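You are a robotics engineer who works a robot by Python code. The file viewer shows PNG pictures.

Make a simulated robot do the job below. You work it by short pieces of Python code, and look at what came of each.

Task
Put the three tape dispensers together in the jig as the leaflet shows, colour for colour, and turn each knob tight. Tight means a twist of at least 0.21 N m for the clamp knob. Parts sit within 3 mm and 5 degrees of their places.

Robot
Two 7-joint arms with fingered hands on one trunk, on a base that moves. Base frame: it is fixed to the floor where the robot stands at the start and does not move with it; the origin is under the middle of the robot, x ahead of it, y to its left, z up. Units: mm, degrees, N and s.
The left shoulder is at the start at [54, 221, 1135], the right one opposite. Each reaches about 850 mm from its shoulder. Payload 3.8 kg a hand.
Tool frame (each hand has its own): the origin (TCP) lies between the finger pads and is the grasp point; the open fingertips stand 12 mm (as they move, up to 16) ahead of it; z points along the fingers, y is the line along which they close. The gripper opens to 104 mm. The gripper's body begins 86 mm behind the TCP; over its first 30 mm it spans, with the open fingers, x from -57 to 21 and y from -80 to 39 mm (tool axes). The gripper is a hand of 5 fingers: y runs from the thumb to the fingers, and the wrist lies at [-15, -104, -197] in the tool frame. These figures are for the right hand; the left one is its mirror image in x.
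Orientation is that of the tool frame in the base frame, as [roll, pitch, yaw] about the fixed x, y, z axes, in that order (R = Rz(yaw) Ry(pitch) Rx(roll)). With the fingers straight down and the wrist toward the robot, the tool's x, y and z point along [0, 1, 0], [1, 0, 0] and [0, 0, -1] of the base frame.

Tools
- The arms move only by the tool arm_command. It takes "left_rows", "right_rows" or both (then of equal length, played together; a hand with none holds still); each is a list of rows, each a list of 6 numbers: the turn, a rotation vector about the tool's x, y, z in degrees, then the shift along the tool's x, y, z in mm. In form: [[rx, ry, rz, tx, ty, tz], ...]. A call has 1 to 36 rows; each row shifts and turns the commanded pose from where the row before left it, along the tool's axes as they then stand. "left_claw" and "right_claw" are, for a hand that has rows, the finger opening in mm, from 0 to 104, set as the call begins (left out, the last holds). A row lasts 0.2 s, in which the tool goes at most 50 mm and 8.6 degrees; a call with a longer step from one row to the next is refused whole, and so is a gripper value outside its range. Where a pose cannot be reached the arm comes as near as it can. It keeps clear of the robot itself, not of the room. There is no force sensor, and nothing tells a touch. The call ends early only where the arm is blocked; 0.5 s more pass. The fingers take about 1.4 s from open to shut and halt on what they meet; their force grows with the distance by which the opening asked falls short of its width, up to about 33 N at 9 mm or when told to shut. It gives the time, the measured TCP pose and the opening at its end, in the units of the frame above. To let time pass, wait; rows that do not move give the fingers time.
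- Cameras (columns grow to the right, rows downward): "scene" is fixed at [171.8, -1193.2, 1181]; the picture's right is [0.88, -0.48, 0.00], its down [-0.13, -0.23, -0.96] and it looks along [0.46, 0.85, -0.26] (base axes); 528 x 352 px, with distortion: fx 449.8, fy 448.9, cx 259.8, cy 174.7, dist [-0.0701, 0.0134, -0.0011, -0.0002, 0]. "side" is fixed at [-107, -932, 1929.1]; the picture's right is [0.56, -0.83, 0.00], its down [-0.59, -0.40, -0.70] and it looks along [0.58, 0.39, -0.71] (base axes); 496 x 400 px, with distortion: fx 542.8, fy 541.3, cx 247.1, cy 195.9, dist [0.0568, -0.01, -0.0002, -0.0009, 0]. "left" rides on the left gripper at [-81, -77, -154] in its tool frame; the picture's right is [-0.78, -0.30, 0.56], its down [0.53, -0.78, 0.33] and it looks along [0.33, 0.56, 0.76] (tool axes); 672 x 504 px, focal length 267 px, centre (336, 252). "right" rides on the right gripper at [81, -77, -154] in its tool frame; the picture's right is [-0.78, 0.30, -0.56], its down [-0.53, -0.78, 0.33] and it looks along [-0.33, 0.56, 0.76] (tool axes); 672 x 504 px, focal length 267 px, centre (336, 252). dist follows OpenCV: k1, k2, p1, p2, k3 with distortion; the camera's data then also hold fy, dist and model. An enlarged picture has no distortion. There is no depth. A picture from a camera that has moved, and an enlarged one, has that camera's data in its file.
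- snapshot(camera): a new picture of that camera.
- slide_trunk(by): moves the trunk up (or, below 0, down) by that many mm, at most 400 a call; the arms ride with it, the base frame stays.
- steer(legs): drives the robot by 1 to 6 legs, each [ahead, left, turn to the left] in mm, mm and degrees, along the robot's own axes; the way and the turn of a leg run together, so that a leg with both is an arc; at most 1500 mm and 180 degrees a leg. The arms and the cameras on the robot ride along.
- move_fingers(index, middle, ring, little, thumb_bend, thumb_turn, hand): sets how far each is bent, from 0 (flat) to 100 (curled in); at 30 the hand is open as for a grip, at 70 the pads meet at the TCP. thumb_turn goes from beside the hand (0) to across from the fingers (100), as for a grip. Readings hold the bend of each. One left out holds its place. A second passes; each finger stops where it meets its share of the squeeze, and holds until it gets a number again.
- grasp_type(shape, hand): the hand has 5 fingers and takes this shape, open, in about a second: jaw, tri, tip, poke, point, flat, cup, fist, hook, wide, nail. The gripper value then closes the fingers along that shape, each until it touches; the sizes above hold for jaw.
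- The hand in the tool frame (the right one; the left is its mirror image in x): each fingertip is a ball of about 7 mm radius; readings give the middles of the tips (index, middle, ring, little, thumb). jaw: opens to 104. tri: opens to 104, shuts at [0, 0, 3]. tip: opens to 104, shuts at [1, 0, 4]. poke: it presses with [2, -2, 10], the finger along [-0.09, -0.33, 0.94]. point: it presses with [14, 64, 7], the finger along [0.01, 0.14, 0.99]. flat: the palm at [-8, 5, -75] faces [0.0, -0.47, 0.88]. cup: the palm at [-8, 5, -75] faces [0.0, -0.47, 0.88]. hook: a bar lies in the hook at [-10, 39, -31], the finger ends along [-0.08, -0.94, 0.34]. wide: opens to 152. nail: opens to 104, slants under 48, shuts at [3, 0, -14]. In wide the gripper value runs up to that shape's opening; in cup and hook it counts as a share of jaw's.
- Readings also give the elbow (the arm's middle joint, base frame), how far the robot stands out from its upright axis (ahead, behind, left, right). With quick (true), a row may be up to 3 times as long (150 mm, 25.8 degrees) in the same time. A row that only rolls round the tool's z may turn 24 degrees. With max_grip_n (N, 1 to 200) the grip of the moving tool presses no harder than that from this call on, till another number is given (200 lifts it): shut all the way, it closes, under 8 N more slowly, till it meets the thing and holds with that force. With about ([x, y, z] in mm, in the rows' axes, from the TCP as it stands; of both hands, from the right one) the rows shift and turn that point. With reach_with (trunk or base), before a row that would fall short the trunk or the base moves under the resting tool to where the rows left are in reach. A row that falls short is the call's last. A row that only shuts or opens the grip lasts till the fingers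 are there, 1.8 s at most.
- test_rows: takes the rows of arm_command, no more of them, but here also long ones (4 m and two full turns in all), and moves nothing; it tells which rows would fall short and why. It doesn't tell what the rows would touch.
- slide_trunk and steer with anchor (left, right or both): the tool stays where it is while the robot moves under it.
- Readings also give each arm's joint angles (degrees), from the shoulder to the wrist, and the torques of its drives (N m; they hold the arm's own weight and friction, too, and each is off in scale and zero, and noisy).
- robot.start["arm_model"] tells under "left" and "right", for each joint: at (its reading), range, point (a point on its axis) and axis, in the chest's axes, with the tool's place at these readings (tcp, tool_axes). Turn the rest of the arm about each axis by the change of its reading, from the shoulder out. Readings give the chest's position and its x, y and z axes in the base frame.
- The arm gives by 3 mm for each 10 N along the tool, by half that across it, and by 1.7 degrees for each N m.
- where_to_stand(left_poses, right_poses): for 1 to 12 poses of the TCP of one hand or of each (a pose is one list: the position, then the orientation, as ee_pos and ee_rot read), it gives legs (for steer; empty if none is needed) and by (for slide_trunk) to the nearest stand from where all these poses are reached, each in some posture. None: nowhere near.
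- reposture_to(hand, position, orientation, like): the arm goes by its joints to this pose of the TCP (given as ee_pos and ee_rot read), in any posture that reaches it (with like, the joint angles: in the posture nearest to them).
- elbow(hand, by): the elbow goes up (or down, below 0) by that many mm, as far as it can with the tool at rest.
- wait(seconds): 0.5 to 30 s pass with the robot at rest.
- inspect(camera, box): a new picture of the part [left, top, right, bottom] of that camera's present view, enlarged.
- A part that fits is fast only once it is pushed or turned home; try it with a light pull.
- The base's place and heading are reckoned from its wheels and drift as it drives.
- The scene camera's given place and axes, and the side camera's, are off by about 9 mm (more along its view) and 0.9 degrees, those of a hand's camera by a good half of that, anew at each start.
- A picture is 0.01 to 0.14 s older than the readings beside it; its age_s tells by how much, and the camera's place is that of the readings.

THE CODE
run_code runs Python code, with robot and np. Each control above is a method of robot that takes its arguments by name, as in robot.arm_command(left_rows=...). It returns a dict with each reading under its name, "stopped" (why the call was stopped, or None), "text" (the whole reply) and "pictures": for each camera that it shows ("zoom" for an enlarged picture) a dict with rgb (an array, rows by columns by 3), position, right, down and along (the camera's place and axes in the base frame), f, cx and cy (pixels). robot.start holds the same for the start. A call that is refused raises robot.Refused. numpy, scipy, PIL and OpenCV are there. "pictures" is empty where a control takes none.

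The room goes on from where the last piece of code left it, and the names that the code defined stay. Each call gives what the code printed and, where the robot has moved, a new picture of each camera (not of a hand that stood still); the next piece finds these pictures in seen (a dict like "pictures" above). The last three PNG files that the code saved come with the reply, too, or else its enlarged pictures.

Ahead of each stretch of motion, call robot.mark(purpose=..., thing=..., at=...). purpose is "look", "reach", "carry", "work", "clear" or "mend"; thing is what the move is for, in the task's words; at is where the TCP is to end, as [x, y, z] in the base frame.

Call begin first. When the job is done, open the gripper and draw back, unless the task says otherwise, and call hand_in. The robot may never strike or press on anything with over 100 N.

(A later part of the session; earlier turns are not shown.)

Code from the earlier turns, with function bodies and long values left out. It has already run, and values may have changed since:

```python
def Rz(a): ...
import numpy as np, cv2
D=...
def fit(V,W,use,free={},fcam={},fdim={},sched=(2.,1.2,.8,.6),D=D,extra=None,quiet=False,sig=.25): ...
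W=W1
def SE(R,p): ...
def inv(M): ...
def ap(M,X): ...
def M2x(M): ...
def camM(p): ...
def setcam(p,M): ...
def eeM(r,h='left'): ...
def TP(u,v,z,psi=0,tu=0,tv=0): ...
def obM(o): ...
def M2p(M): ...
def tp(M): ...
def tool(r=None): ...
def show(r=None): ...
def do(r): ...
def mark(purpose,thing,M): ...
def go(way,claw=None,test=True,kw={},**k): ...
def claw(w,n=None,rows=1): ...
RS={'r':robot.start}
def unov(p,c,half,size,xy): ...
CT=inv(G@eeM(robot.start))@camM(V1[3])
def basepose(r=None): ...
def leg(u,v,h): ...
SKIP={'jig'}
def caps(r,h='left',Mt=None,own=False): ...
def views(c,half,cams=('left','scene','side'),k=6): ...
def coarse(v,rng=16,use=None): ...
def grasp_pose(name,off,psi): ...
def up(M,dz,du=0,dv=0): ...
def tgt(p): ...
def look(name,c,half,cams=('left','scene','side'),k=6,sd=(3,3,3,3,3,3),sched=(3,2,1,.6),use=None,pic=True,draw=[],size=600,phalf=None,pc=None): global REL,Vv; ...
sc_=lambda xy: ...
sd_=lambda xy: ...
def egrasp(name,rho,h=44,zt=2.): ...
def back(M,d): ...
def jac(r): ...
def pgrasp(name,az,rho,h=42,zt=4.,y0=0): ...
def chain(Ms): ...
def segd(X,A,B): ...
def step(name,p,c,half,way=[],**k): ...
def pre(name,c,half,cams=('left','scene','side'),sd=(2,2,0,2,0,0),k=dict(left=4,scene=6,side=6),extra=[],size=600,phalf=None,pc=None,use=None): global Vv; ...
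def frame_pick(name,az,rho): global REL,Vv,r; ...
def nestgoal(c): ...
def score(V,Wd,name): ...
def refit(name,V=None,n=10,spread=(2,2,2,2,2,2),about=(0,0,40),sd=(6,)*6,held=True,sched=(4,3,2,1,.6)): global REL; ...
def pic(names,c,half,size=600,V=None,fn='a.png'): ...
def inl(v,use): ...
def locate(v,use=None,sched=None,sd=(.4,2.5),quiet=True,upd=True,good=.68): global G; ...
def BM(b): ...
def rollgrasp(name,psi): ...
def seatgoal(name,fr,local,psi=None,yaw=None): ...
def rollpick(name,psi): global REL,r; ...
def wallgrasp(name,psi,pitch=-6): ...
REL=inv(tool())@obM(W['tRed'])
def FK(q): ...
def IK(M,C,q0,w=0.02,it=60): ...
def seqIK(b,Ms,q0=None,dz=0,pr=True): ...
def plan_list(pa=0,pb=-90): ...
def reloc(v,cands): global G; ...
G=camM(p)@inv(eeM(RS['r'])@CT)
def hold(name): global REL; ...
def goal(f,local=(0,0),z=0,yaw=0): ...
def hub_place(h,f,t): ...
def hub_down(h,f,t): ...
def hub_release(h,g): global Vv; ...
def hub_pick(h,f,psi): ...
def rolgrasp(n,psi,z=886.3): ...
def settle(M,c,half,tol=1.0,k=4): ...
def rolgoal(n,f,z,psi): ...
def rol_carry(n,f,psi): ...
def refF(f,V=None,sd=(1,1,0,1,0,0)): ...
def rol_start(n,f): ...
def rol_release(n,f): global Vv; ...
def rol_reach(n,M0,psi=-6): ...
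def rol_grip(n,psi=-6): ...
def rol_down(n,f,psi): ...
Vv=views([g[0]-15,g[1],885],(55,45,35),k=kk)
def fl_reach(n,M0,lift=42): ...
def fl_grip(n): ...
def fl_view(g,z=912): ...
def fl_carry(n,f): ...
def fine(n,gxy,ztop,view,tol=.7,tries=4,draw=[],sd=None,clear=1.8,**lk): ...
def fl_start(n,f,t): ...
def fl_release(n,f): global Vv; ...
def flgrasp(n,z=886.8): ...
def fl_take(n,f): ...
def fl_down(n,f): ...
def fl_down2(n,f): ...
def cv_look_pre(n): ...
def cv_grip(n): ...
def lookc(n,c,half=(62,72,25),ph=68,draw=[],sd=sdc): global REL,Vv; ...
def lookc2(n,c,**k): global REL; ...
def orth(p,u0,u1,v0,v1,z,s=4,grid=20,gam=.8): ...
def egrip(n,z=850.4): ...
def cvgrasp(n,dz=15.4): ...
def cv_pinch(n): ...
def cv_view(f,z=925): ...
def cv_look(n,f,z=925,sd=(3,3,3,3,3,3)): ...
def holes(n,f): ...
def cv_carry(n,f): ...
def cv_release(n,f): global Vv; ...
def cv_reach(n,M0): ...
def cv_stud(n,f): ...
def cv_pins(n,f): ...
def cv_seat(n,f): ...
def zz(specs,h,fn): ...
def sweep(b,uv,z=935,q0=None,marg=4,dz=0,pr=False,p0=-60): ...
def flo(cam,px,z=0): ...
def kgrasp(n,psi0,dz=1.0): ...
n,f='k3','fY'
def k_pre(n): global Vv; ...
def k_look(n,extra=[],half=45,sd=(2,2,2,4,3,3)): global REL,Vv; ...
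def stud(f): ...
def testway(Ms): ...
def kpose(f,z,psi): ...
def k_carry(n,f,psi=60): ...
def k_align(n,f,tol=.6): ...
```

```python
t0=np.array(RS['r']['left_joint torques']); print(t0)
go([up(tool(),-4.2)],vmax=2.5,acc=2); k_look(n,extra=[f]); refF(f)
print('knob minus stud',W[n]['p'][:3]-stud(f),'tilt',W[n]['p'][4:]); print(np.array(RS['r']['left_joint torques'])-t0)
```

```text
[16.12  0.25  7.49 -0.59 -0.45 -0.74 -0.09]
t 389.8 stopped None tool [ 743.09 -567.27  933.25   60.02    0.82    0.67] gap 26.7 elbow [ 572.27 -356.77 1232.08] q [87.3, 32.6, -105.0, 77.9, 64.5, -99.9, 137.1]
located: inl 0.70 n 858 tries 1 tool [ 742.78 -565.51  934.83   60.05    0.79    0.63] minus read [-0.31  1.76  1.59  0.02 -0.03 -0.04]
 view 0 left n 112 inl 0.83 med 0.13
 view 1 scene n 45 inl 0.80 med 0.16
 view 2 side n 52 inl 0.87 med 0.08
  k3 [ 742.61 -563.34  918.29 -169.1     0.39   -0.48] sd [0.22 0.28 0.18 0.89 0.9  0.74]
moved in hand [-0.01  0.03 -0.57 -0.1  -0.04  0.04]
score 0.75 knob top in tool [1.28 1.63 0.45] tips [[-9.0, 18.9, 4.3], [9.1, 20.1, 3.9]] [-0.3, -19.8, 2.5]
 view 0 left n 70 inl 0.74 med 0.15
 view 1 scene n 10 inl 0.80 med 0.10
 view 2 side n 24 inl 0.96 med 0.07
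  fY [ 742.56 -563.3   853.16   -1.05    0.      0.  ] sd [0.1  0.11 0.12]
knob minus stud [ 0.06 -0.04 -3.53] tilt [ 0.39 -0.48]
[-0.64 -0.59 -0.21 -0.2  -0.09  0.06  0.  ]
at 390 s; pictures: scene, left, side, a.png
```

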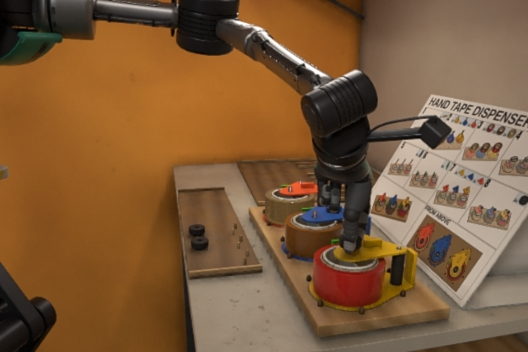

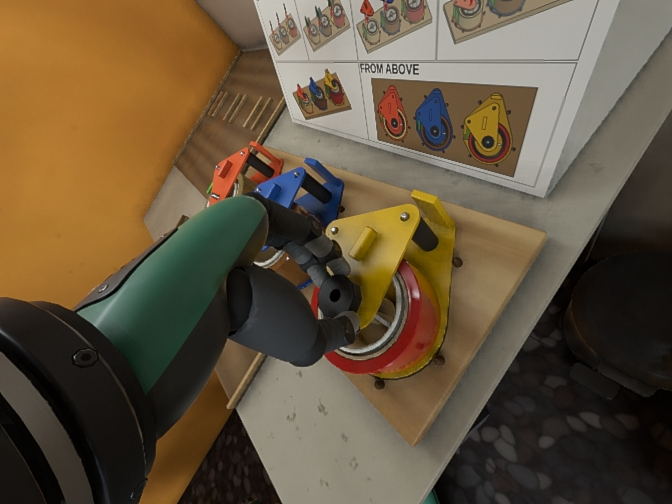

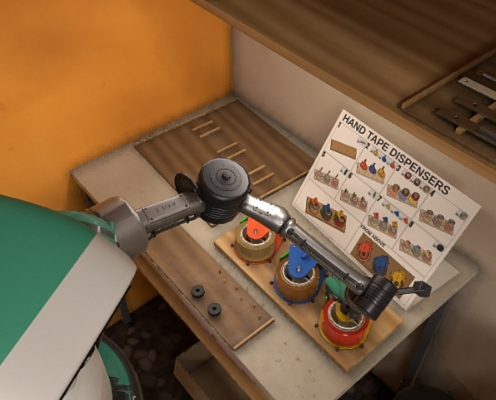

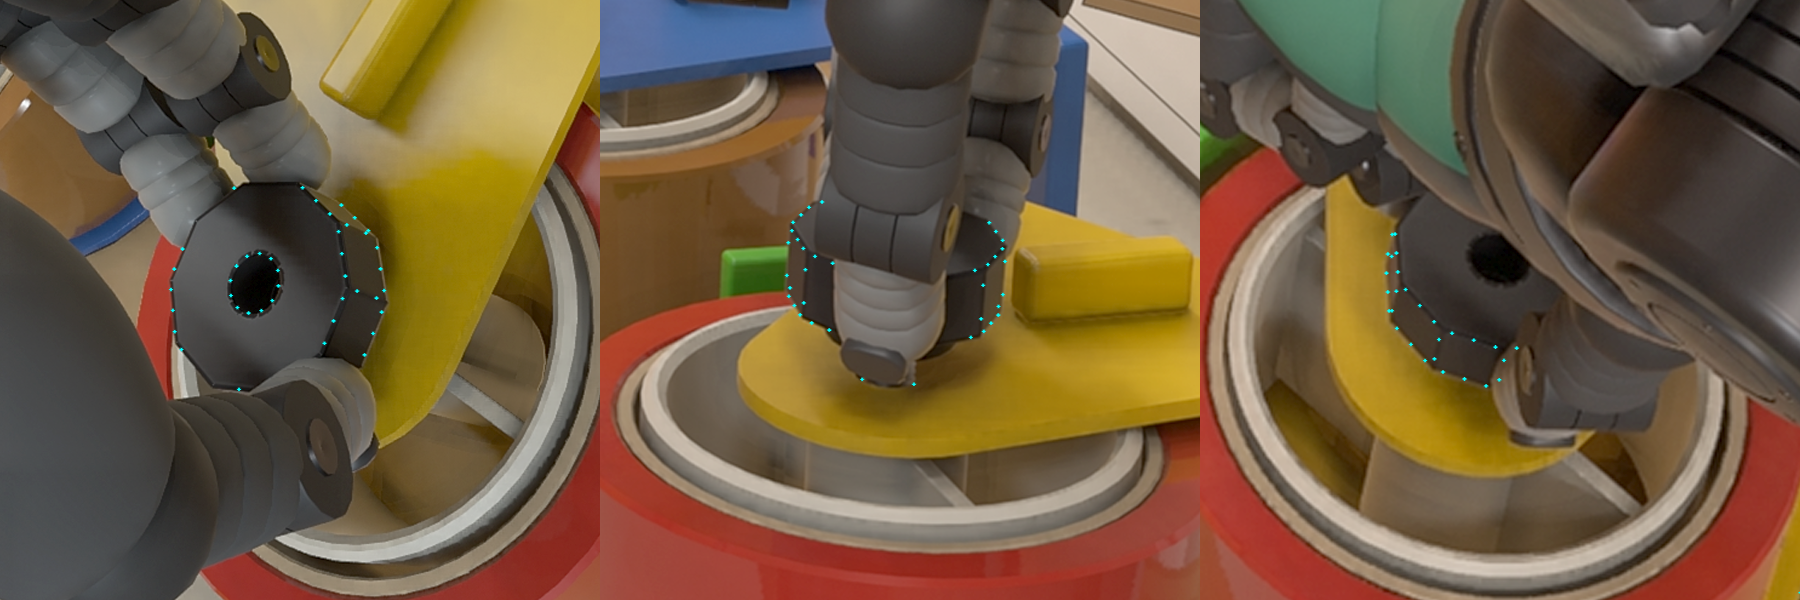

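```python
KC=np.array([.8,1.2,0])   # where the grip centres the knob, tool frame
def khand(f,z,psi):
    s=stud(f); return TP(s[0],s[1],z,psi)@SE(np.eye(3),-KC)
mark('reach','clamp knob',khand(f,931,-28))
M=tool()
go([up(M,3),up(M,8),khand(f,946,35),khand(f,946,-10),khand(f,944,-28)],claw=33,vmax=20,wmax=8.3,acc=4,blend=3)
def k_free(n,f,z=None,yaw=None,half=45):
    """measure the knob on its stud, whether held or not"""
    global Vv
    s=stud(f); c=np.array([s[0],s[1],924.])
    Vv=views(c+[0,0,-15],(110,110,40),cams=('left',),k=4)+views(c,(45,45,30),cams=('scene','side'),k=6)
    Vv[0]=locate(Vv[0],use=[k for k in W if k not in SKIP and k!=n]); best=None
    p=W[n]['p']
    for zz_ in (z if z is not None else [p[2]]):
        for yw in (yaw if yaw is not None else p[3]+np.array([0,-12,12])):
            W2=dict(W); W2[n]=dict(W[n],p=np.array([s[0],s[1],zz_,yw,0,0]))
            V2,W2,_=fit(Vv,W2,[n],{n:(1.5,1.5,2,6,2,2)},sched=(2.5,1.5,1,.6),quiet=True); sc=score(Vv,W2,n)
            if best is None or sc>best[0]: best=(sc,W2[n])
    W[n]=best[1]; print('score %.2f'%best[0],'knob',W[n]['p'],'minus stud',W[n]['p'][:3]-stud(f),'top in tool',ap(inv(tool())@obM(W[n]),[0,0,D['kn_h']]))
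    pic([n,'c'+f[1]],c,half); return best[0]
k_free(n,f,z=[912,914,916,918])
```

```text
t 393.4 stopped None tool [ 738.91 -562.12  946.53  -28.05    0.13    0.09] gap 33.7 elbow [ 540.87 -216.47 1269.1 ] q [96.4, 60.7, -115.9, 105.2, 49.6, -47.0, 66.6]
located: inl 0.71 n 569 tries 1 tool [ 739.12 -562.28  946.53  -28.05    0.12    0.18] minus read [ 0.22 -0.16 -0.   -0.   -0.    0.09]
score 0.78 knob [ 742.36 -563.52  914.76 -161.15   -0.32    0.42] minus stud [-0.2  -0.22 -7.06] top in tool [ 0.56  3.56 15.63]
at 393 s; pictures: scene, left, side, a.png
```

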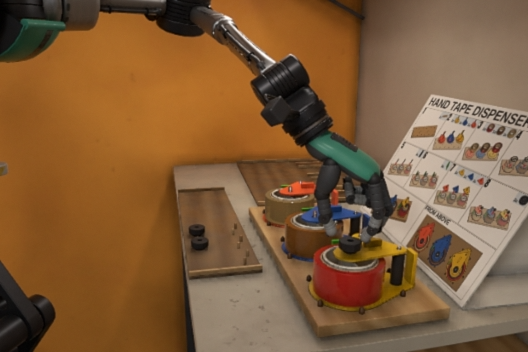

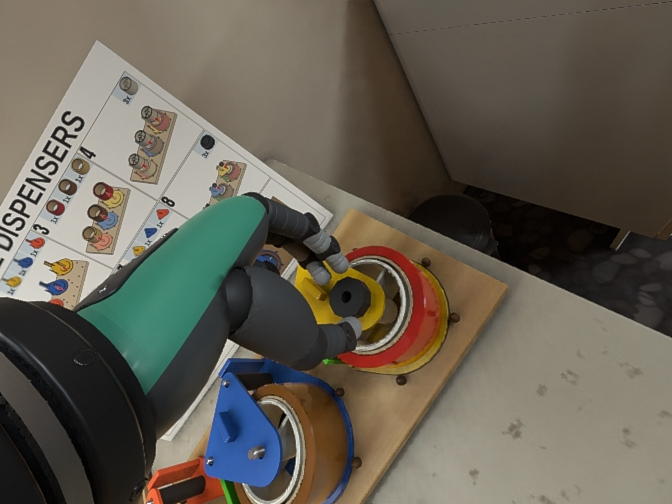

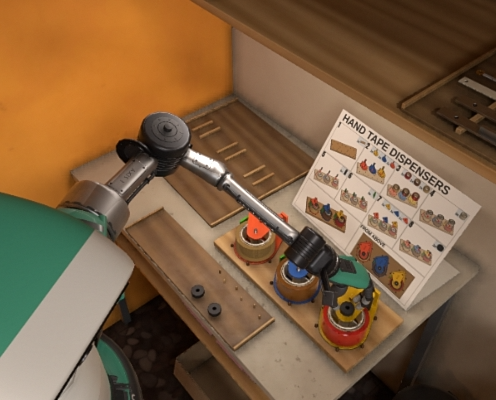

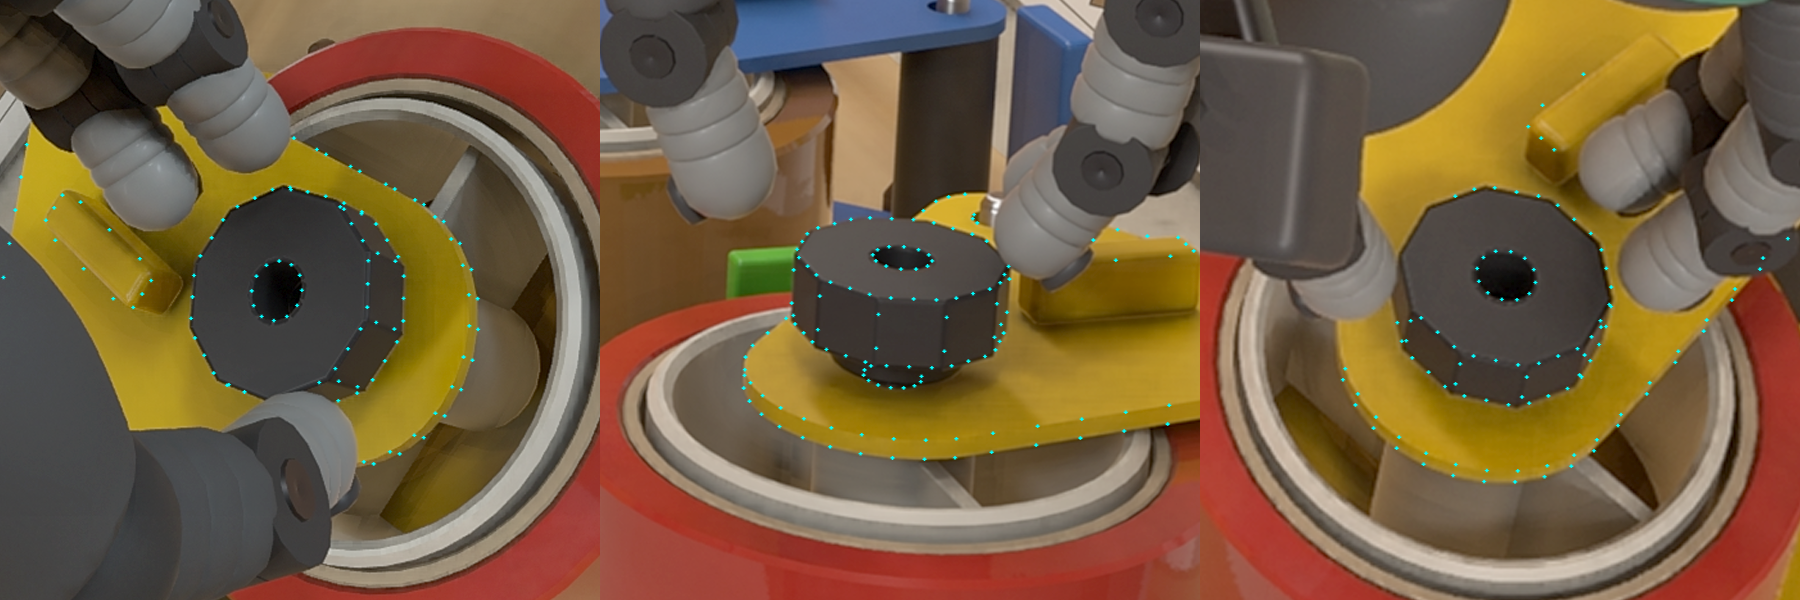

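```python
def flatpsi(n,psi0):
    y=W[n]['p'][3]; return y+18+36*round((psi0-y-18)/36)
ps=flatpsi(n,-33); zt=W[n]['p'][2]+D['kn_h']; print(ps)
go([khand(f,943,ps+1),khand(f,zt+.3,ps)],vmax=6,acc=3,blend=2)
k_free(n,f,yaw=[W[n]['p'][3]]); print(RS['r']['left_fingertips'],RS['r']['left_joint torques'])
```

```text
-35.147002672670766
t 394.5 stopped None tool [ 742.74 -564.5   931.13  -35.05   -0.34   -0.  ] gap 33.7 elbow [ 542.56 -215.2  1264.59] q [94.6, 60.6, -116.6, 102.4, 51.1, -39.9, 58.8]
located: inl 0.70 n 562 tries 1 tool [ 742.11 -563.08  929.5   -34.94   -0.1    -0.03] minus read [-0.63  1.43 -1.63  0.11  0.24 -0.02]
score 0.79 knob [ 742.31 -563.59  914.81 -161.45   -0.38    0.35] minus stud [-0.25 -0.29 -7.01] top in tool [-0.16  0.48 -1.44]
[[-8.8, 23.0, 2.7], [9.2, 23.3, 4.8], [24.8, -7.2, -55.3], [37.3, -7.7, -61.8], [0.3, -23.6, 3.0]] [12.06, -0.7, 8.64, -0.42, -0.47, 0.31, -0.05]
at 395 s; pictures: scene, left, side, a.png
```

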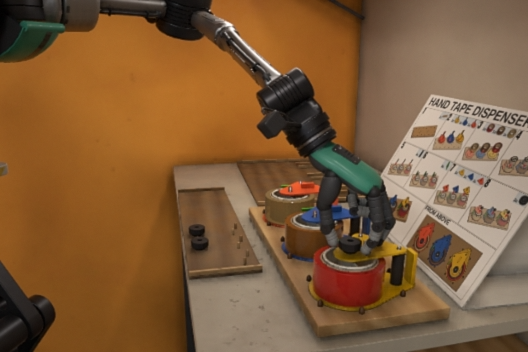

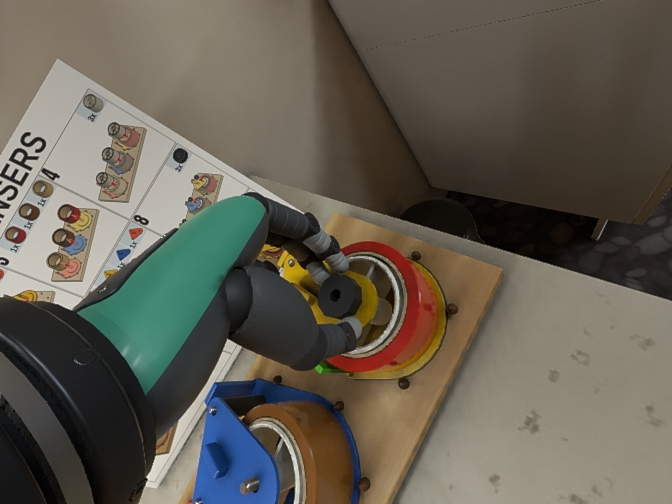

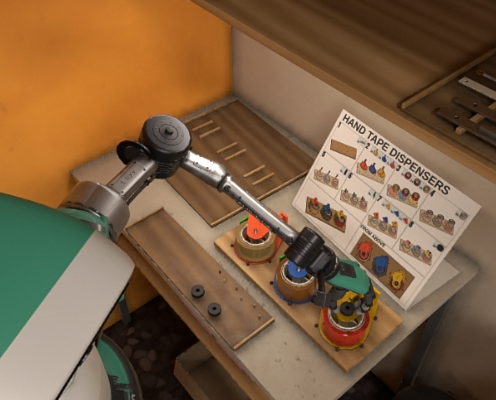

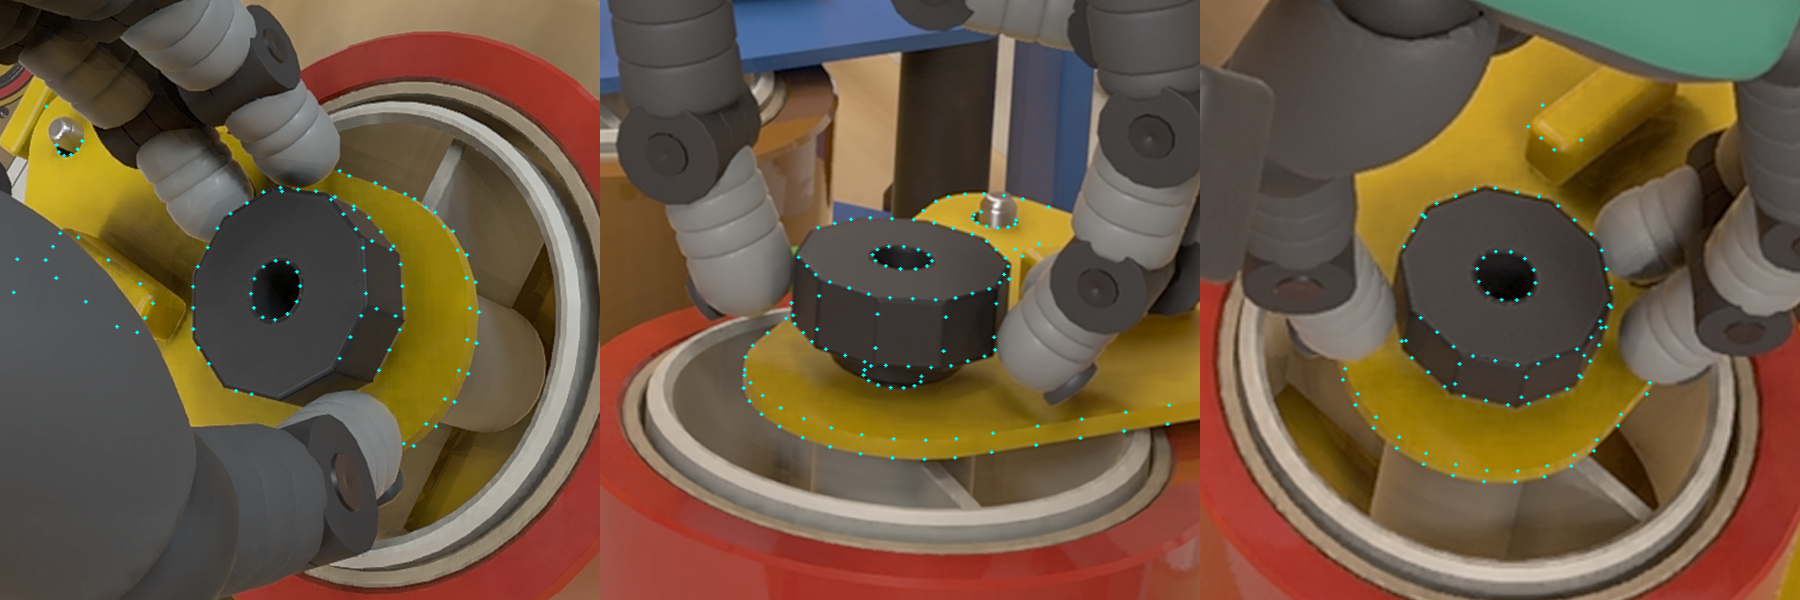

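```python
mark('work','clamp knob',tool())
ps0=tp(tool())[3]; y0=W[n]['p'][3]
r=do(robot.arm_command(left_rows=[[0]*6,[0]*6,[0,0,0,0,0,.8]]+[[0,0,21,0,0,0]]*4,left_claw=14,max_grip_n=7))
dps=tp(tool())[3]-ps0
k_free(n,f,yaw=y0+dps+np.array([0,-12,12])); refF(f,Vv); print('hand turned',dps,'knob',W[n]['p'][3]-y0,RS['r']['left_fingertips'],RS['r']['left_joint torques'])
```

```text
t 397.3 stopped None tool [ 739.8  -561.55  928.2  -118.64   -0.45   -0.08] gap 24.0 elbow [ 560.47 -271.69 1203.74] q [76.7, 48.9, -88.8, 64.3, 123.8, -68.5, -85.8]
located: inl 0.72 n 525 tries 1 tool [ 741.98 -562.91  928.63 -118.08   -0.76    0.2 ] minus read [ 2.18 -1.35  0.43  0.56 -0.31  0.28]
score 0.67 knob [ 742.38 -562.82  914.59 -243.7     0.49    0.12] minus stud [-0.18  0.48 -7.23] top in tool [ 0.42 -0.14 -2.09]
 view 0 left n 69 inl 0.87 med 0.15
 view 1 scene n 9 inl 0.78 med 0.11
 view 2 side n 34 inl 0.94 med 0.12
  fY [ 742.11 -563.21  853.16   -1.35    0.      0.  ] sd [0.09 0.11 0.11]
hand turned -83.70137127930212 knob -82.24498589963412 [[-8.4, 16.5, 4.3], [9.4, 17.4, 5.1], [25.1, -4.9, -64.9], [37.1, -6.0, -70.5], [-0.6, -21.9, 2.5]] [13.17, 0.57, 7.38, 0.67, 0.73, -0.12, -0.12]
at 397 s; pictures: scene, left, side, a.png
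```

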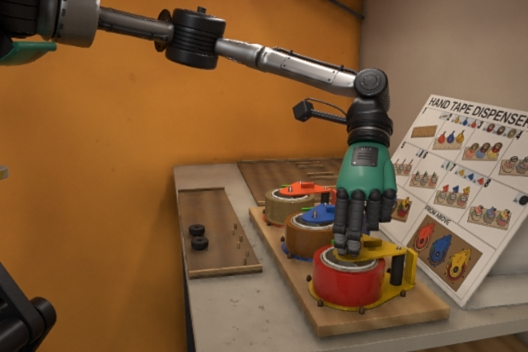

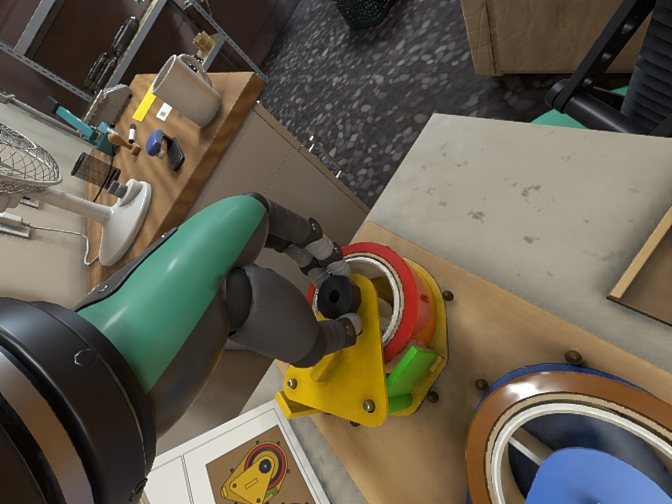

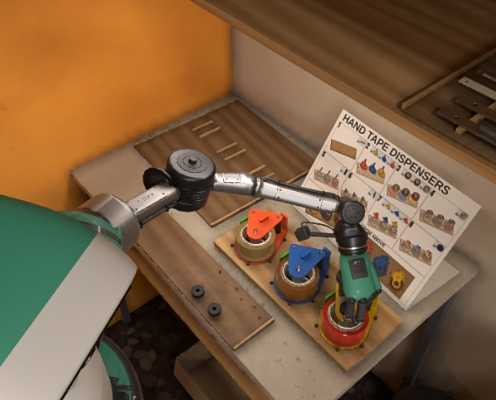

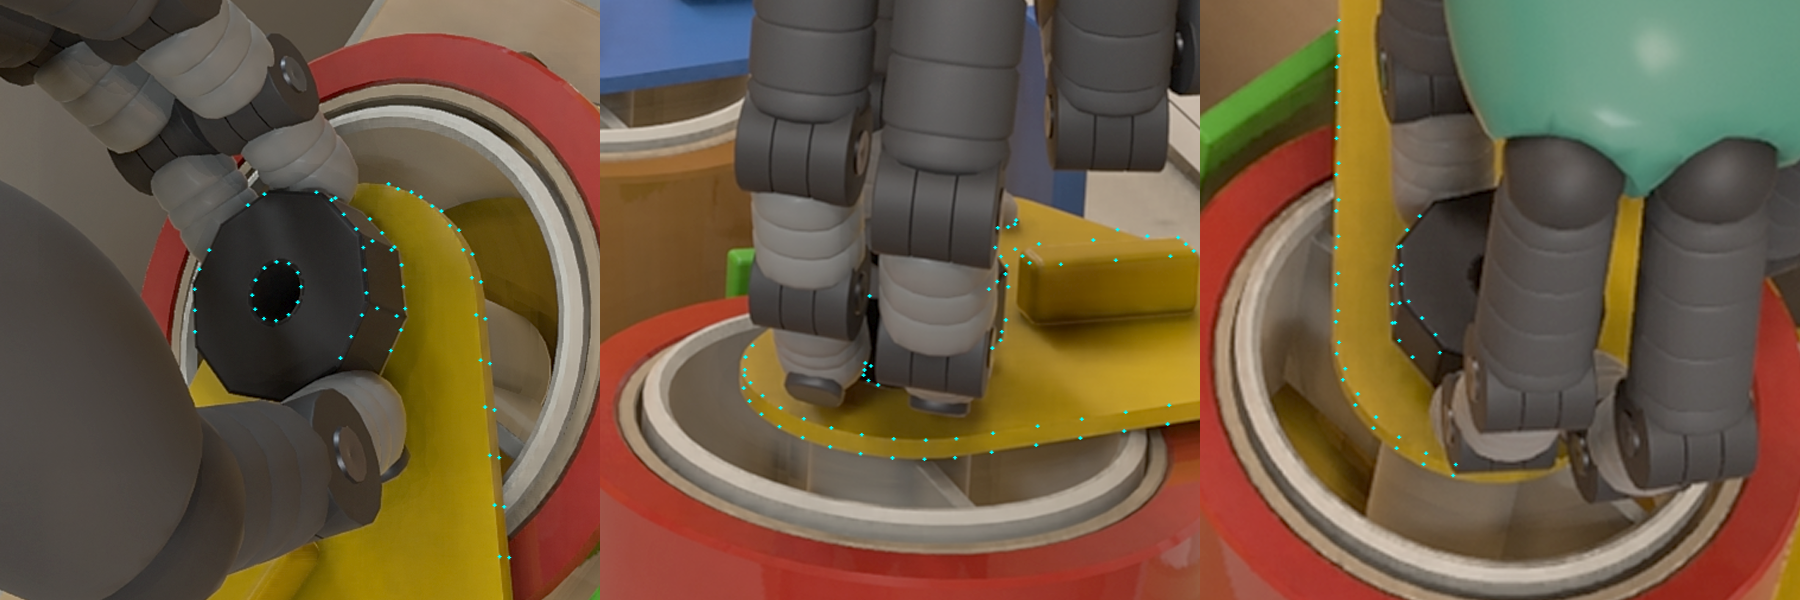

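```python
TL=[]
def k_back(a=108,w=38,dz=0):
    k=int(np.ceil(a/23.9)); rows=[[0]*6]+[[0,0,-a/k,0,0,0]]*k
    return do(robot.arm_command(left_rows=rows,left_claw=w))
def k_turn(a=108,F=7,shift=(0,0,.4),w=14):
    k=int(np.ceil(a/23.9)); rows=[[0]*6,[0,0,0,*shift]]+[[0,0,a/k,0,0,0]]*k
    return do(robot.arm_command(left_rows=rows,left_claw=w,max_grip_n=F))
def k_meas(n,f,dps=0,tag=''):
    y0=W[n]['p'][3]; s=k_free(n,f,yaw=y0+dps+np.array([0,-12,12])); V2,W2,_=fit(Vv,W,[f],free={f:(1,1,0,1,0,0)},sched=(1.5,1,.6),quiet=True); W[f]=W2[f]
    d=(W[n]['p'][3]-y0-dps+18)%36-18; r=RS['r']
    print(tag,'knob lag %.1f'%d,'z %.2f'%W[n]['p'][2],'frame',W[f]['p'][:4],'tips',r['left_fingertips'][:2],r['left_fingertips'][4],'tq',r['left_joint torques'])
    TL.append((n,tag,tp(tool()),W[n]['p'].copy(),W[f]['p'].copy(),r['left_joint angles'],r['left_joint torques'])); return d
k_back(104); k_meas(n,f,0,'back')
```

```text
t 400.2 stopped None tool [ 743.65 -563.24  929.22  -14.38   -0.51    0.03] gap 37.9 elbow [ 541.43 -219.49 1210.7 ] q [73.7, 59.5, -90.5, 104.6, 39.3, -61.8, 75.1]
located: inl 0.66 n 506 tries 9 tool [ 742.14 -563.77  929.3   -14.9    -0.44   -0.03] minus read [-1.51 -0.53  0.08 -0.52  0.07 -0.06]
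score 0.72 knob [ 742.21 -563.16  914.51 -243.     -0.55   -0.18] minus stud [ 0.09  0.04 -7.31] top in tool [ 0.73 -0.18 -1.34]
back knob lag 0.7 z 914.51 frame [ 741.71 -563.5   853.16   -1.37] tips [[-9.1, 26.1, 4.1], [8.6, 25.7, 4.1]] [-0.1, -26.9, 2.6] tq [11.86, 1.23, 8.57, 0.44, -0.52, 0.01, -0.12]
at 400 s; pictures: scene, left, side, a.png
```

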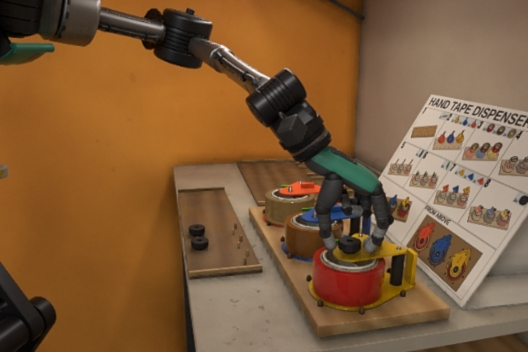

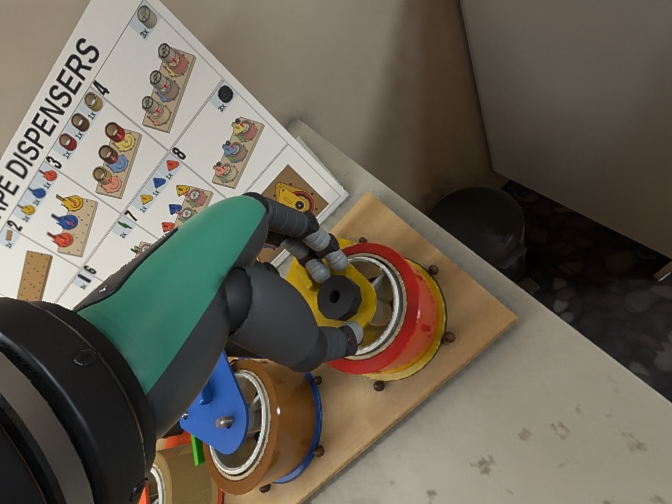

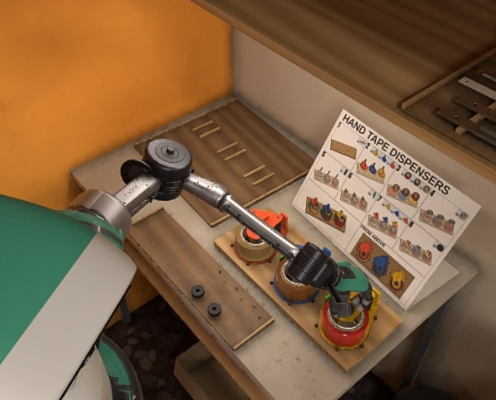

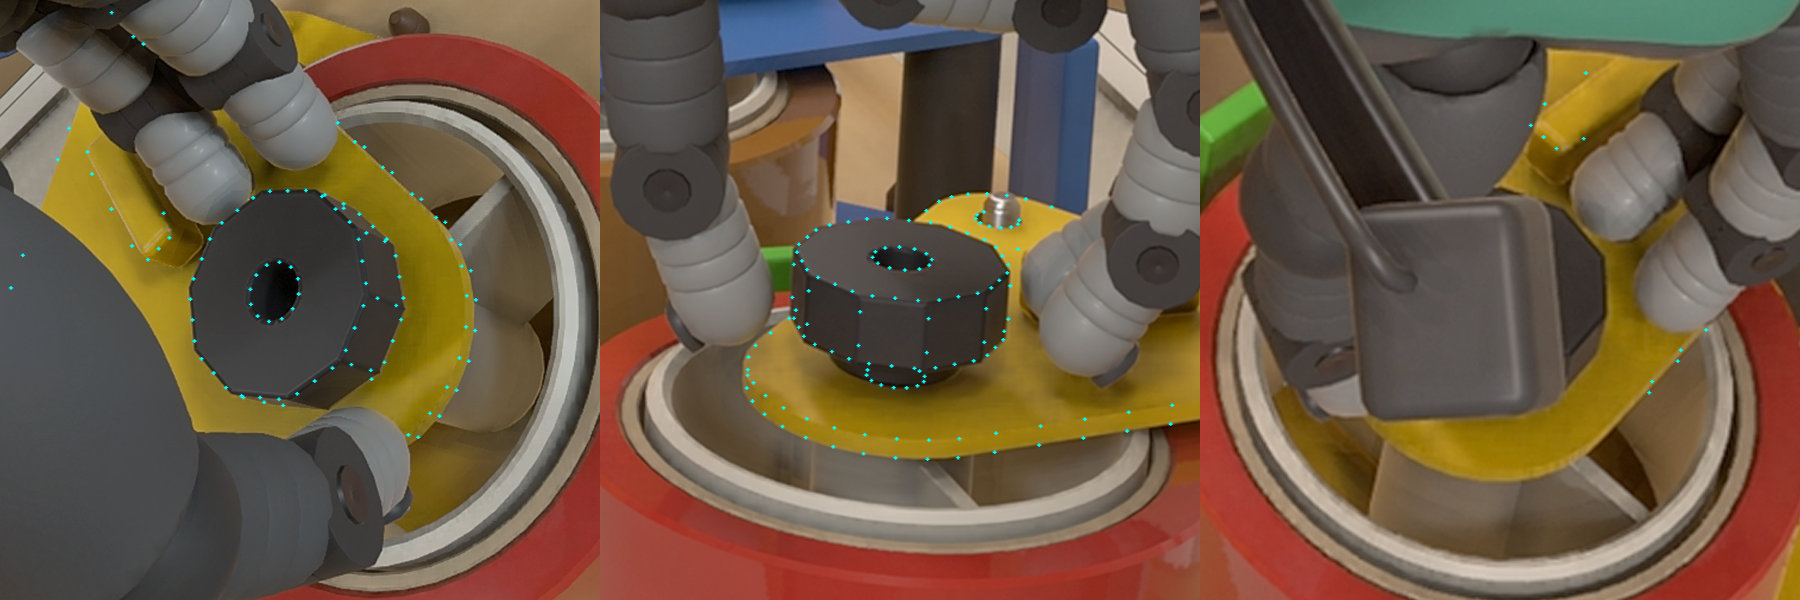

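```python
def k_turn(a=108,F=7,w=14):
    k=int(np.ceil(a/23.9)); dz=1.25*a/360
    try: return do(robot.arm_command(left_rows=[[0]*6]+[[0,0,a/k,0,0,dz/k]]*k,left_claw=w,max_grip_n=F))
    except robot.Refused as e:
        print('refused',e); return do(robot.arm_command(left_rows=[[0]*6,[0,0,0,0,0,dz]]+[[0,0,a/k,0,0,0]]*k,left_claw=w,max_grip_n=F))
k_turn(107); k_meas(n,f,-107,'turn')
k_back(107); k_meas(n,f,0,'back')
k_turn(107); k_meas(n,f,-107,'turn')
```

```text
t 402.5 stopped None tool [ 741.85 -563.13  928.6  -121.7    -0.39    0.1 ] gap 24.8 elbow [ 558.   -280.76 1197.46] q [73.0, 46.9, -82.0, 61.4, 119.4, -73.2, -87.7]
located: inl 0.70 n 547 tries 1 tool [ 742.75 -561.67  928.2  -121.4    -0.35    0.22] minus read [ 0.9   1.45 -0.4   0.3   0.04  0.12]
score 0.79 knob [ 742.2  -563.    914.18 -341.02    0.61    0.86] minus stud [ 0.5   0.5  -7.64] top in tool [ 0.52  1.45 -2.09]
turn knob lag 9.0 z 914.18 frame [ 742.16 -563.32  853.16   -1.31] tips [[-9.3, 19.1, 3.4], [8.7, 19.7, 4.0]] [-0.9, -18.7, 2.3] tq [14.8, 1.51, 8.22, 0.19, 0.55, 0.17, -0.2]
t 405.7 stopped None tool [ 742.35 -562.83  927.2   -14.7    -0.26    0.26] gap 37.4 elbow [ 538.29 -217.48 1195.78] q [67.0, 59.5, -82.5, 104.8, 38.0, -63.7, 72.2]
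located: inl 0.64 n 506 tries 9 tool [ 741.67 -563.2   927.92  -15.09   -0.35    0.18] minus read [-0.68 -0.37  0.71 -0.4  -0.09 -0.08]
score 0.72 knob [ 742.45 -563.17  914.15 -341.74   -0.19   -0.02] minus stud [ 0.29  0.15 -7.67] top in tool [ 0.27  0.72 -2.36]
back knob lag -0.7 z 914.15 frame [ 742.01 -563.48  853.16   -1.19] tips [[-9.6, 26.1, 3.9], [8.3, 25.9, 4.2]] [0.5, -27.5, 2.1] tq [11.43, 2.86, 8.68, 1.59, -0.62, 0.08, -0.09]
t 408.0 stopped None tool [ 742.84 -561.52  927.   -121.59   -0.5     0.42] gap 25.1 elbow [ 558.88 -276.57 1186.94] q [70.1, 46.8, -76.5, 61.8, 115.9, -74.8, -86.5]
located: inl 0.68 n 528 tries 1 tool [ 743.6  -562.05  926.85 -120.98   -0.77    0.71] minus read [ 0.76 -0.54 -0.15  0.61 -0.27  0.3 ]
score 0.61 knob [ 742.37 -562.55  914.92 -444.07    0.83   -0.08] minus stud [ 0.35  0.93 -6.9 ] top in tool [-0.72  1.35 -4.16]
turn knob lag 4.7 z 914.92 frame [ 741.96 -563.35  853.16   -1.04] tips [[-8.3, 20.2, 3.9], [8.8, 19.3, 2.8]] [0.4, -19.2, 2.9] tq [14.8, 1.68, 7.11, 1.53, 0.67, -0.12, -0.09]
at 408 s; pictures: scene, left, side, a.png
```

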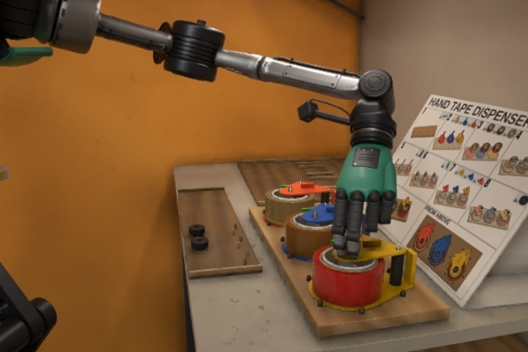

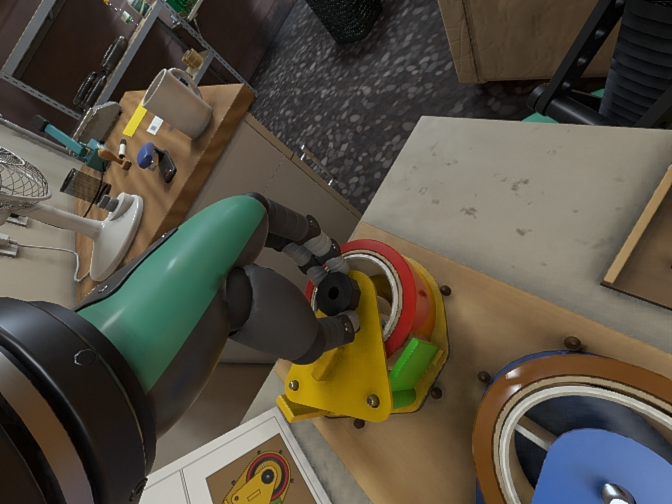

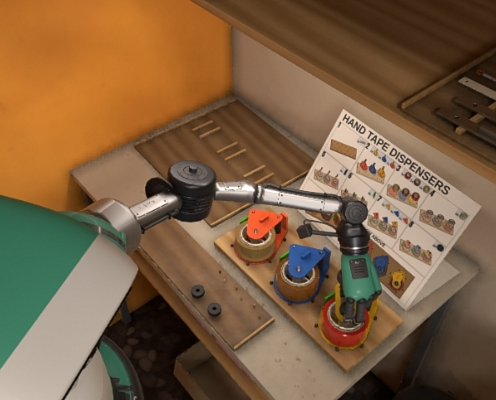

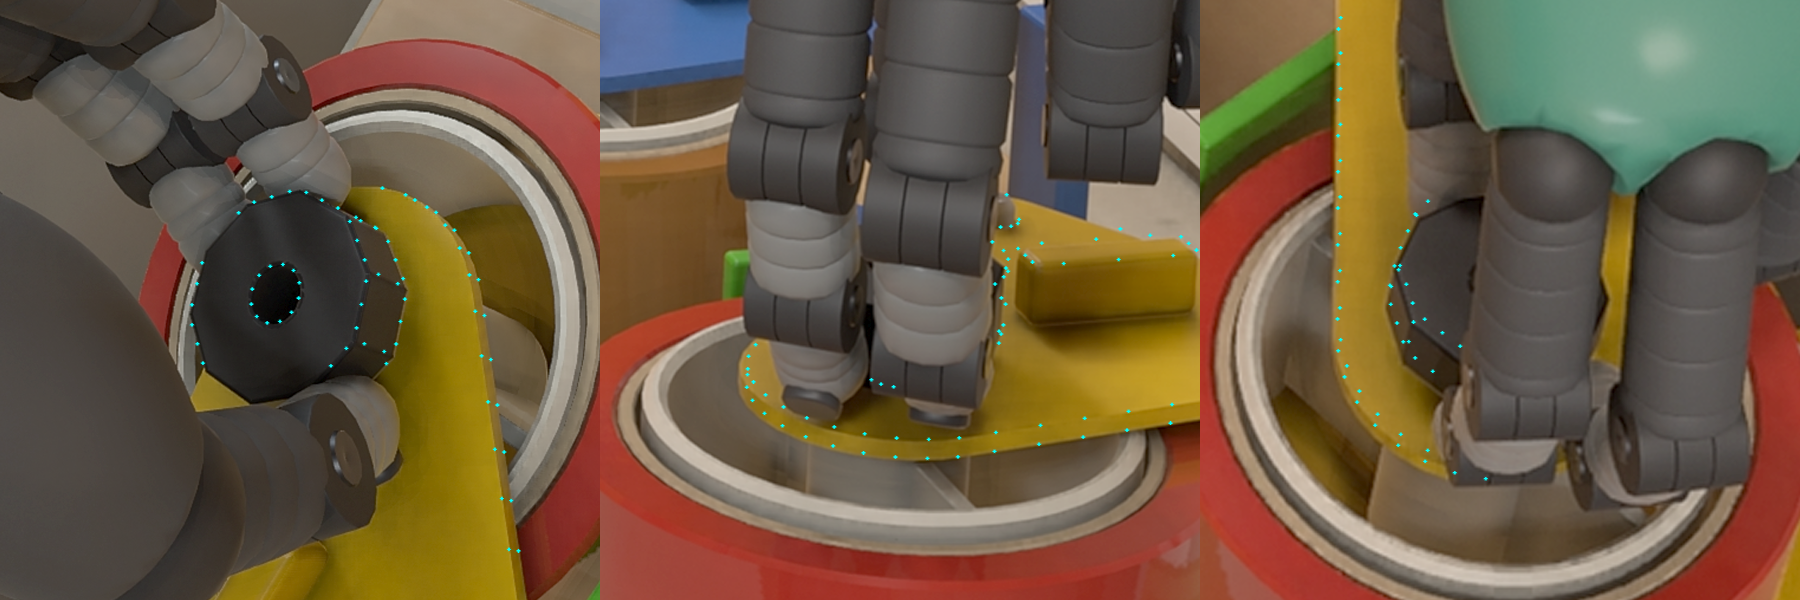

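```python
PARTS={'fR':['tTan','h1','r1','g1','cR'],'fB':['tBrown','h2','r2','g2','cB'],'fY':['tRed','h3','r3','g3','cY']}
for f_,ps_ in PARTS.items(): print(f_,[(k,np.round(W[k]['p'][:2]-W[f_]['p'][:2],1)) for k in ps_])
def k_meas(n,f,dps=0,tag='',dz=0):
    y0=W[n]['p'][3]; s=k_free(n,f,z=[W[n]['p'][2]+dz],yaw=y0+dps+np.array([0,-12,12])); c='c'+f[1]
    V2,W2,_=fit(Vv,W,[f,c],free={f:(1,1,0,1,0,0),c:(1,1,.3,1,.2,.2)},sched=(1.5,1,.6),quiet=True)
    Dl=obM(W2[f])@inv(obM(W[f])); W[f]=W2[f]; W[c]=W2[c]
    for k in PARTS[f][:4]: W[k]=dict(W[k],p=M2p(Dl@obM(W[k])))
    d=(W[n]['p'][3]-y0-dps+18)%36-18; r=RS['r']
    print(tag,'knob lag %.1f'%d,'z %.2f'%W[n]['p'][2],'frame',W[f]['p'][:4],'cover',W[c]['p'],'tq',r['left_joint torques'])
    TL.append((n,tag,tp(tool()),W[n]['p'].copy(),W[f]['p'].copy(),r['left_joint angles'],r['left_joint torques'])); return d
def rollrows(a,dw=(0,0,0)):
    """roll by a about the tool's z (clockwise from above if a>0), spreading the world shift dw over the rows"""
    k=int(np.ceil(abs(a)/23.9)); R=tool()[:3,:3]; rows=[]
    for i in range(k):
        rows.append([0,0,a/k,*(R.T@np.array(dw,float)/k)]); R=R@Rz(a/k)
    return [[float(x) for x in r] for r in rows]
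def k_back(a=107,w=38,dw=(0,0,0)):
    return do(robot.arm_command(left_rows=[[0]*6]+rollrows(-a,dw),left_claw=w))
W[n]['p'][2]=913.8
k_back(107,dw=(-.6,-.4,1.5)); k_meas(n,f,0,'back')
```

```text
fR [('tTan', array([-0.1,  0.5])), ('h1', array([ 0.3, -0.1])), ('r1', array([76.6,  0.8])), ('g1', array([39.7, 55.4])), ('cR', array([ 0.3, -0.1]))]
fB [('tBrown', array([-1.1, -0.2])), ('h2', array([0. , 1.2])), ('r2', array([76.2,  1.7])), ('g2', array([39.1, 55.7])), ('cB', array([-0.8,  0.6]))]
fY [('tRed', array([1.1, 0.7])), ('h3', array([1.9, 1. ])), ('r3', array([76.8, -1.6])), ('g3', array([41.6, 54.1])), ('cY', array([0.4, 0.6]))]
t 410.8 stopped None tool [ 741.42 -563.43  928.39  -14.28   -0.61    0.48] gap 37.9 elbow [ 528.46 -217.26 1176.02] q [59.3, 58.6, -73.2, 104.9, 36.0, -66.2, 69.3]
located: inl 0.62 n 496 tries 9 tool [ 741.6  -563.27  928.29  -14.5    -0.72    0.36] minus read [ 0.17  0.15 -0.1  -0.22 -0.11 -0.12]
score 0.57 knob [ 742.48 -563.05  913.63 -445.76    0.11   -1.15] minus stud [ 0.52  0.31 -8.19] top in tool [ 0.31  0.49 -1.47]
back knob lag -1.7 z 913.63 frame [ 741.26 -563.66  853.16   -1.23] cover [ 742.27 -562.44  908.04   -0.65   -0.29    0.63] tq [12.14, 2.66, 8.23, 1.6, -0.56, 0.08, -0.16]
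at 411 s; pictures: scene, left, side, a.png
```

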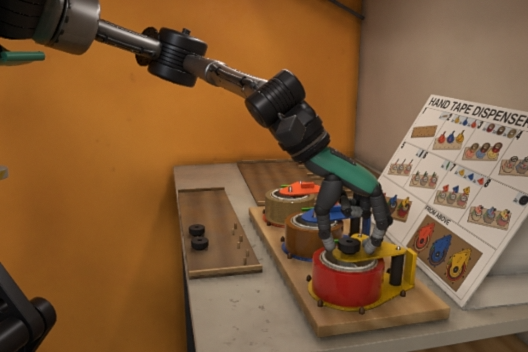

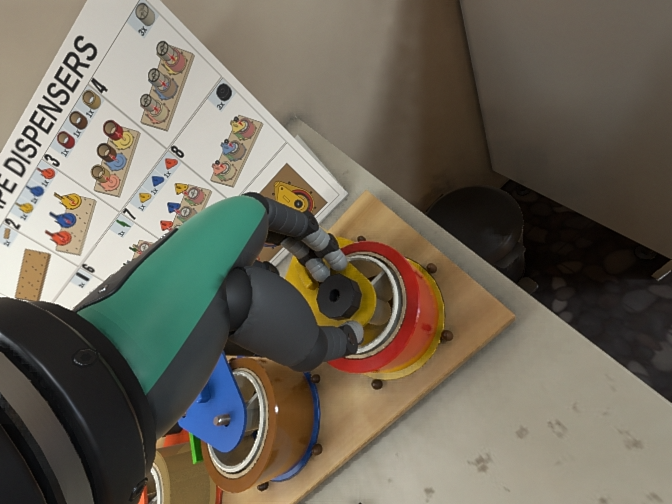

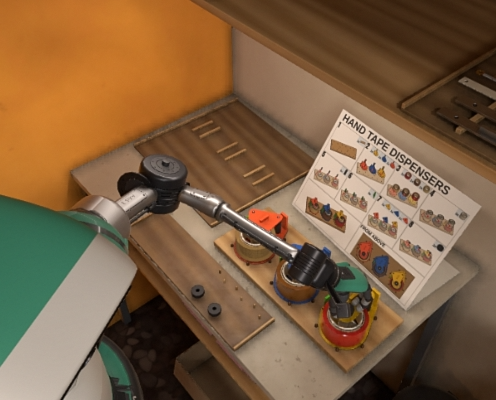

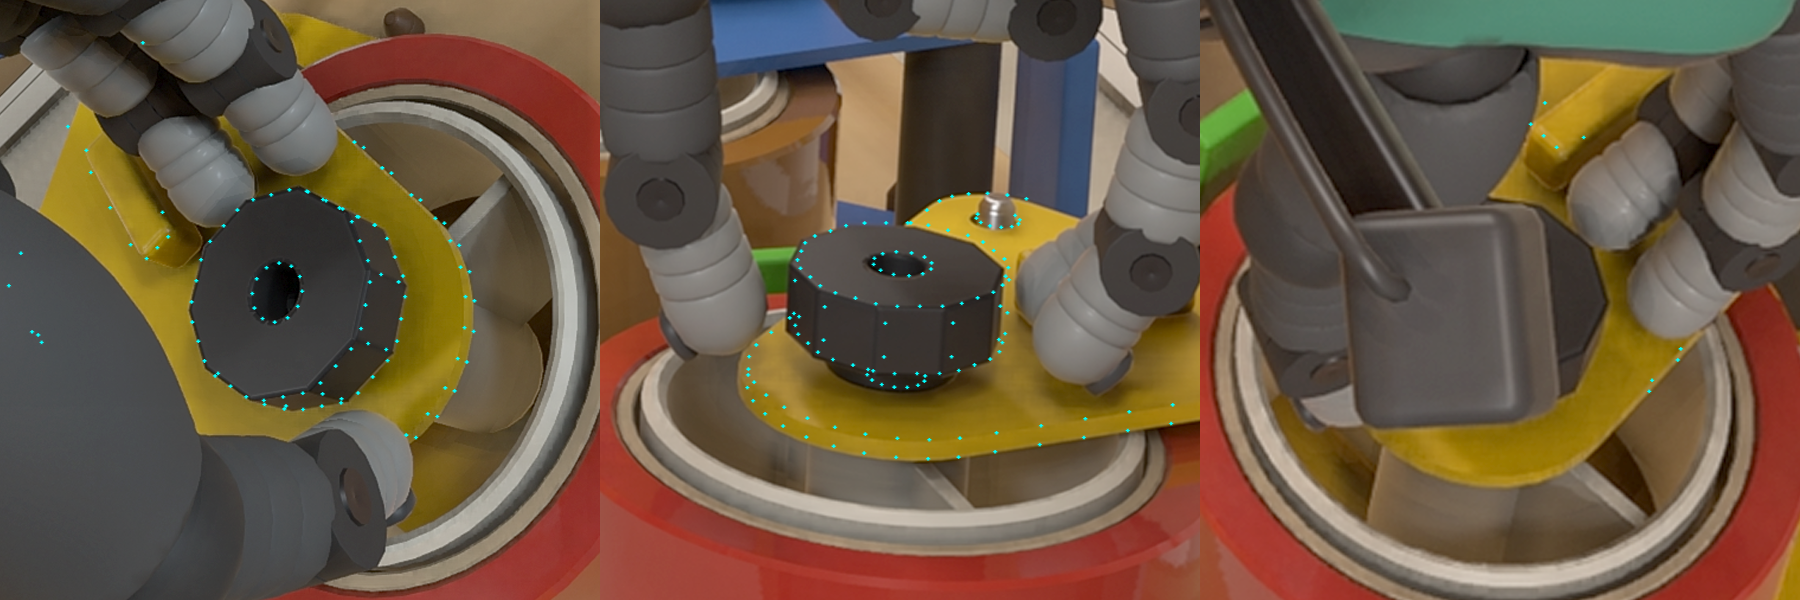

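```python
def k_meas(n,f,dps=0,tag='',dz=0,new=True,show=True):
    """hand camera, knob and the whole dispenser fitted together"""
    global Vv,G
    s=stud(f); c=np.array([s[0],s[1],924.]); cv='c'+f[1]; y0=W[n]['p'][3]; z0=W[n]['p'][2]
    Vv=views(c+[10,0,-25],(120,120,45),cams=('left',),k=4)+views(c+[20,0,-25],(80,70,50),cams=('scene','side'),k=6)
    allu=[k for k in W if k not in SKIP and k!=n]
    Vv[0]=locate(Vv[0],use=allu,good=.55)
    fr={f:(1,1,.1,1,.1,.1),cv:(1,1,.4,1,.3,.3),**{k:(1,1,0,1,0,0) for k in PARTS[f][:4]}}
    V2,W2,_=fit(Vv,W,allu,free=fr,fcam={0:(.3,.3,.3,1.5,1.5,1.5)},sched=(2,1.5,1,.6),quiet=True)
    for k in fr: W[k]=W2[k]
    Vv=V2; G=camM(V2[0])@inv(CT)@inv(eeM(RS['r'])); s=stud(f); best=None
    for yw in y0+dps+np.array([0,-12,12]):
        W2=dict(W); W2[n]=dict(W[n],p=np.array([s[0],s[1],z0+dz,yw,0,0]))
        _,W2,_=fit(Vv,W2,[n],{n:(.7,.7,1,6,1,1)},sched=(2,1.5,1,.6),quiet=True); sc=score(Vv,W2,n)
        if best is None or sc>best[0]: best=(sc,W2[n])
    W[n]=best[1]; d=(W[n]['p'][3]-y0-dps+18)%36-18; r=RS['r']; kt=ap(inv(tool())@obM(W[n]),[0,0,D['kn_h']])
    print(tag,'score %.2f lag %.1f'%(best[0],d),'knob',W[n]['p'],'above cover %.2f'%(W[n]['p'][2]-W[cv]['p'][2]-D['cv_t']),'top in tool',kt)
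    print('    tool',tp(tool())[:4],'frame',W[f]['p'],'cover',W[cv]['p'][2:],'tq',r['left_joint torques'])
    TL.append((n,tag,tp(tool()),W[n]['p'].copy(),W[f]['p'].copy(),r['left_joint angles'],r['left_joint torques']))
    if show: pic([n,cv],c,45)
    return d,best[0]
import time; t_=time.time(); k_meas(n,f,0,'back'); print(time.time()-t_)
```

```text
located: inl 0.63 n 510 tries 1 tool [ 741.17 -563.47  928.59  -14.66   -0.75    0.39] minus read [-0.43 -0.2   0.3  -0.16 -0.03  0.03]
back score 0.79 lag -2.5 knob [ 740.91 -563.78  913.83 -448.3    -0.16    0.13] above cover 2.49 top in tool [ 0.24  0.52 -1.9 ]
    tool [ 740.38 -563.84  928.05  -14.88] frame [ 740.95 -563.89  853.18   -1.31    0.     -0.  ] cover [908.31  -1.31  -0.22   0.52] tq [12.14, 2.66, 8.23, 1.6, -0.56, 0.08, -0.16]
35.863624811172485
at 411 s; pictures: a.png
```

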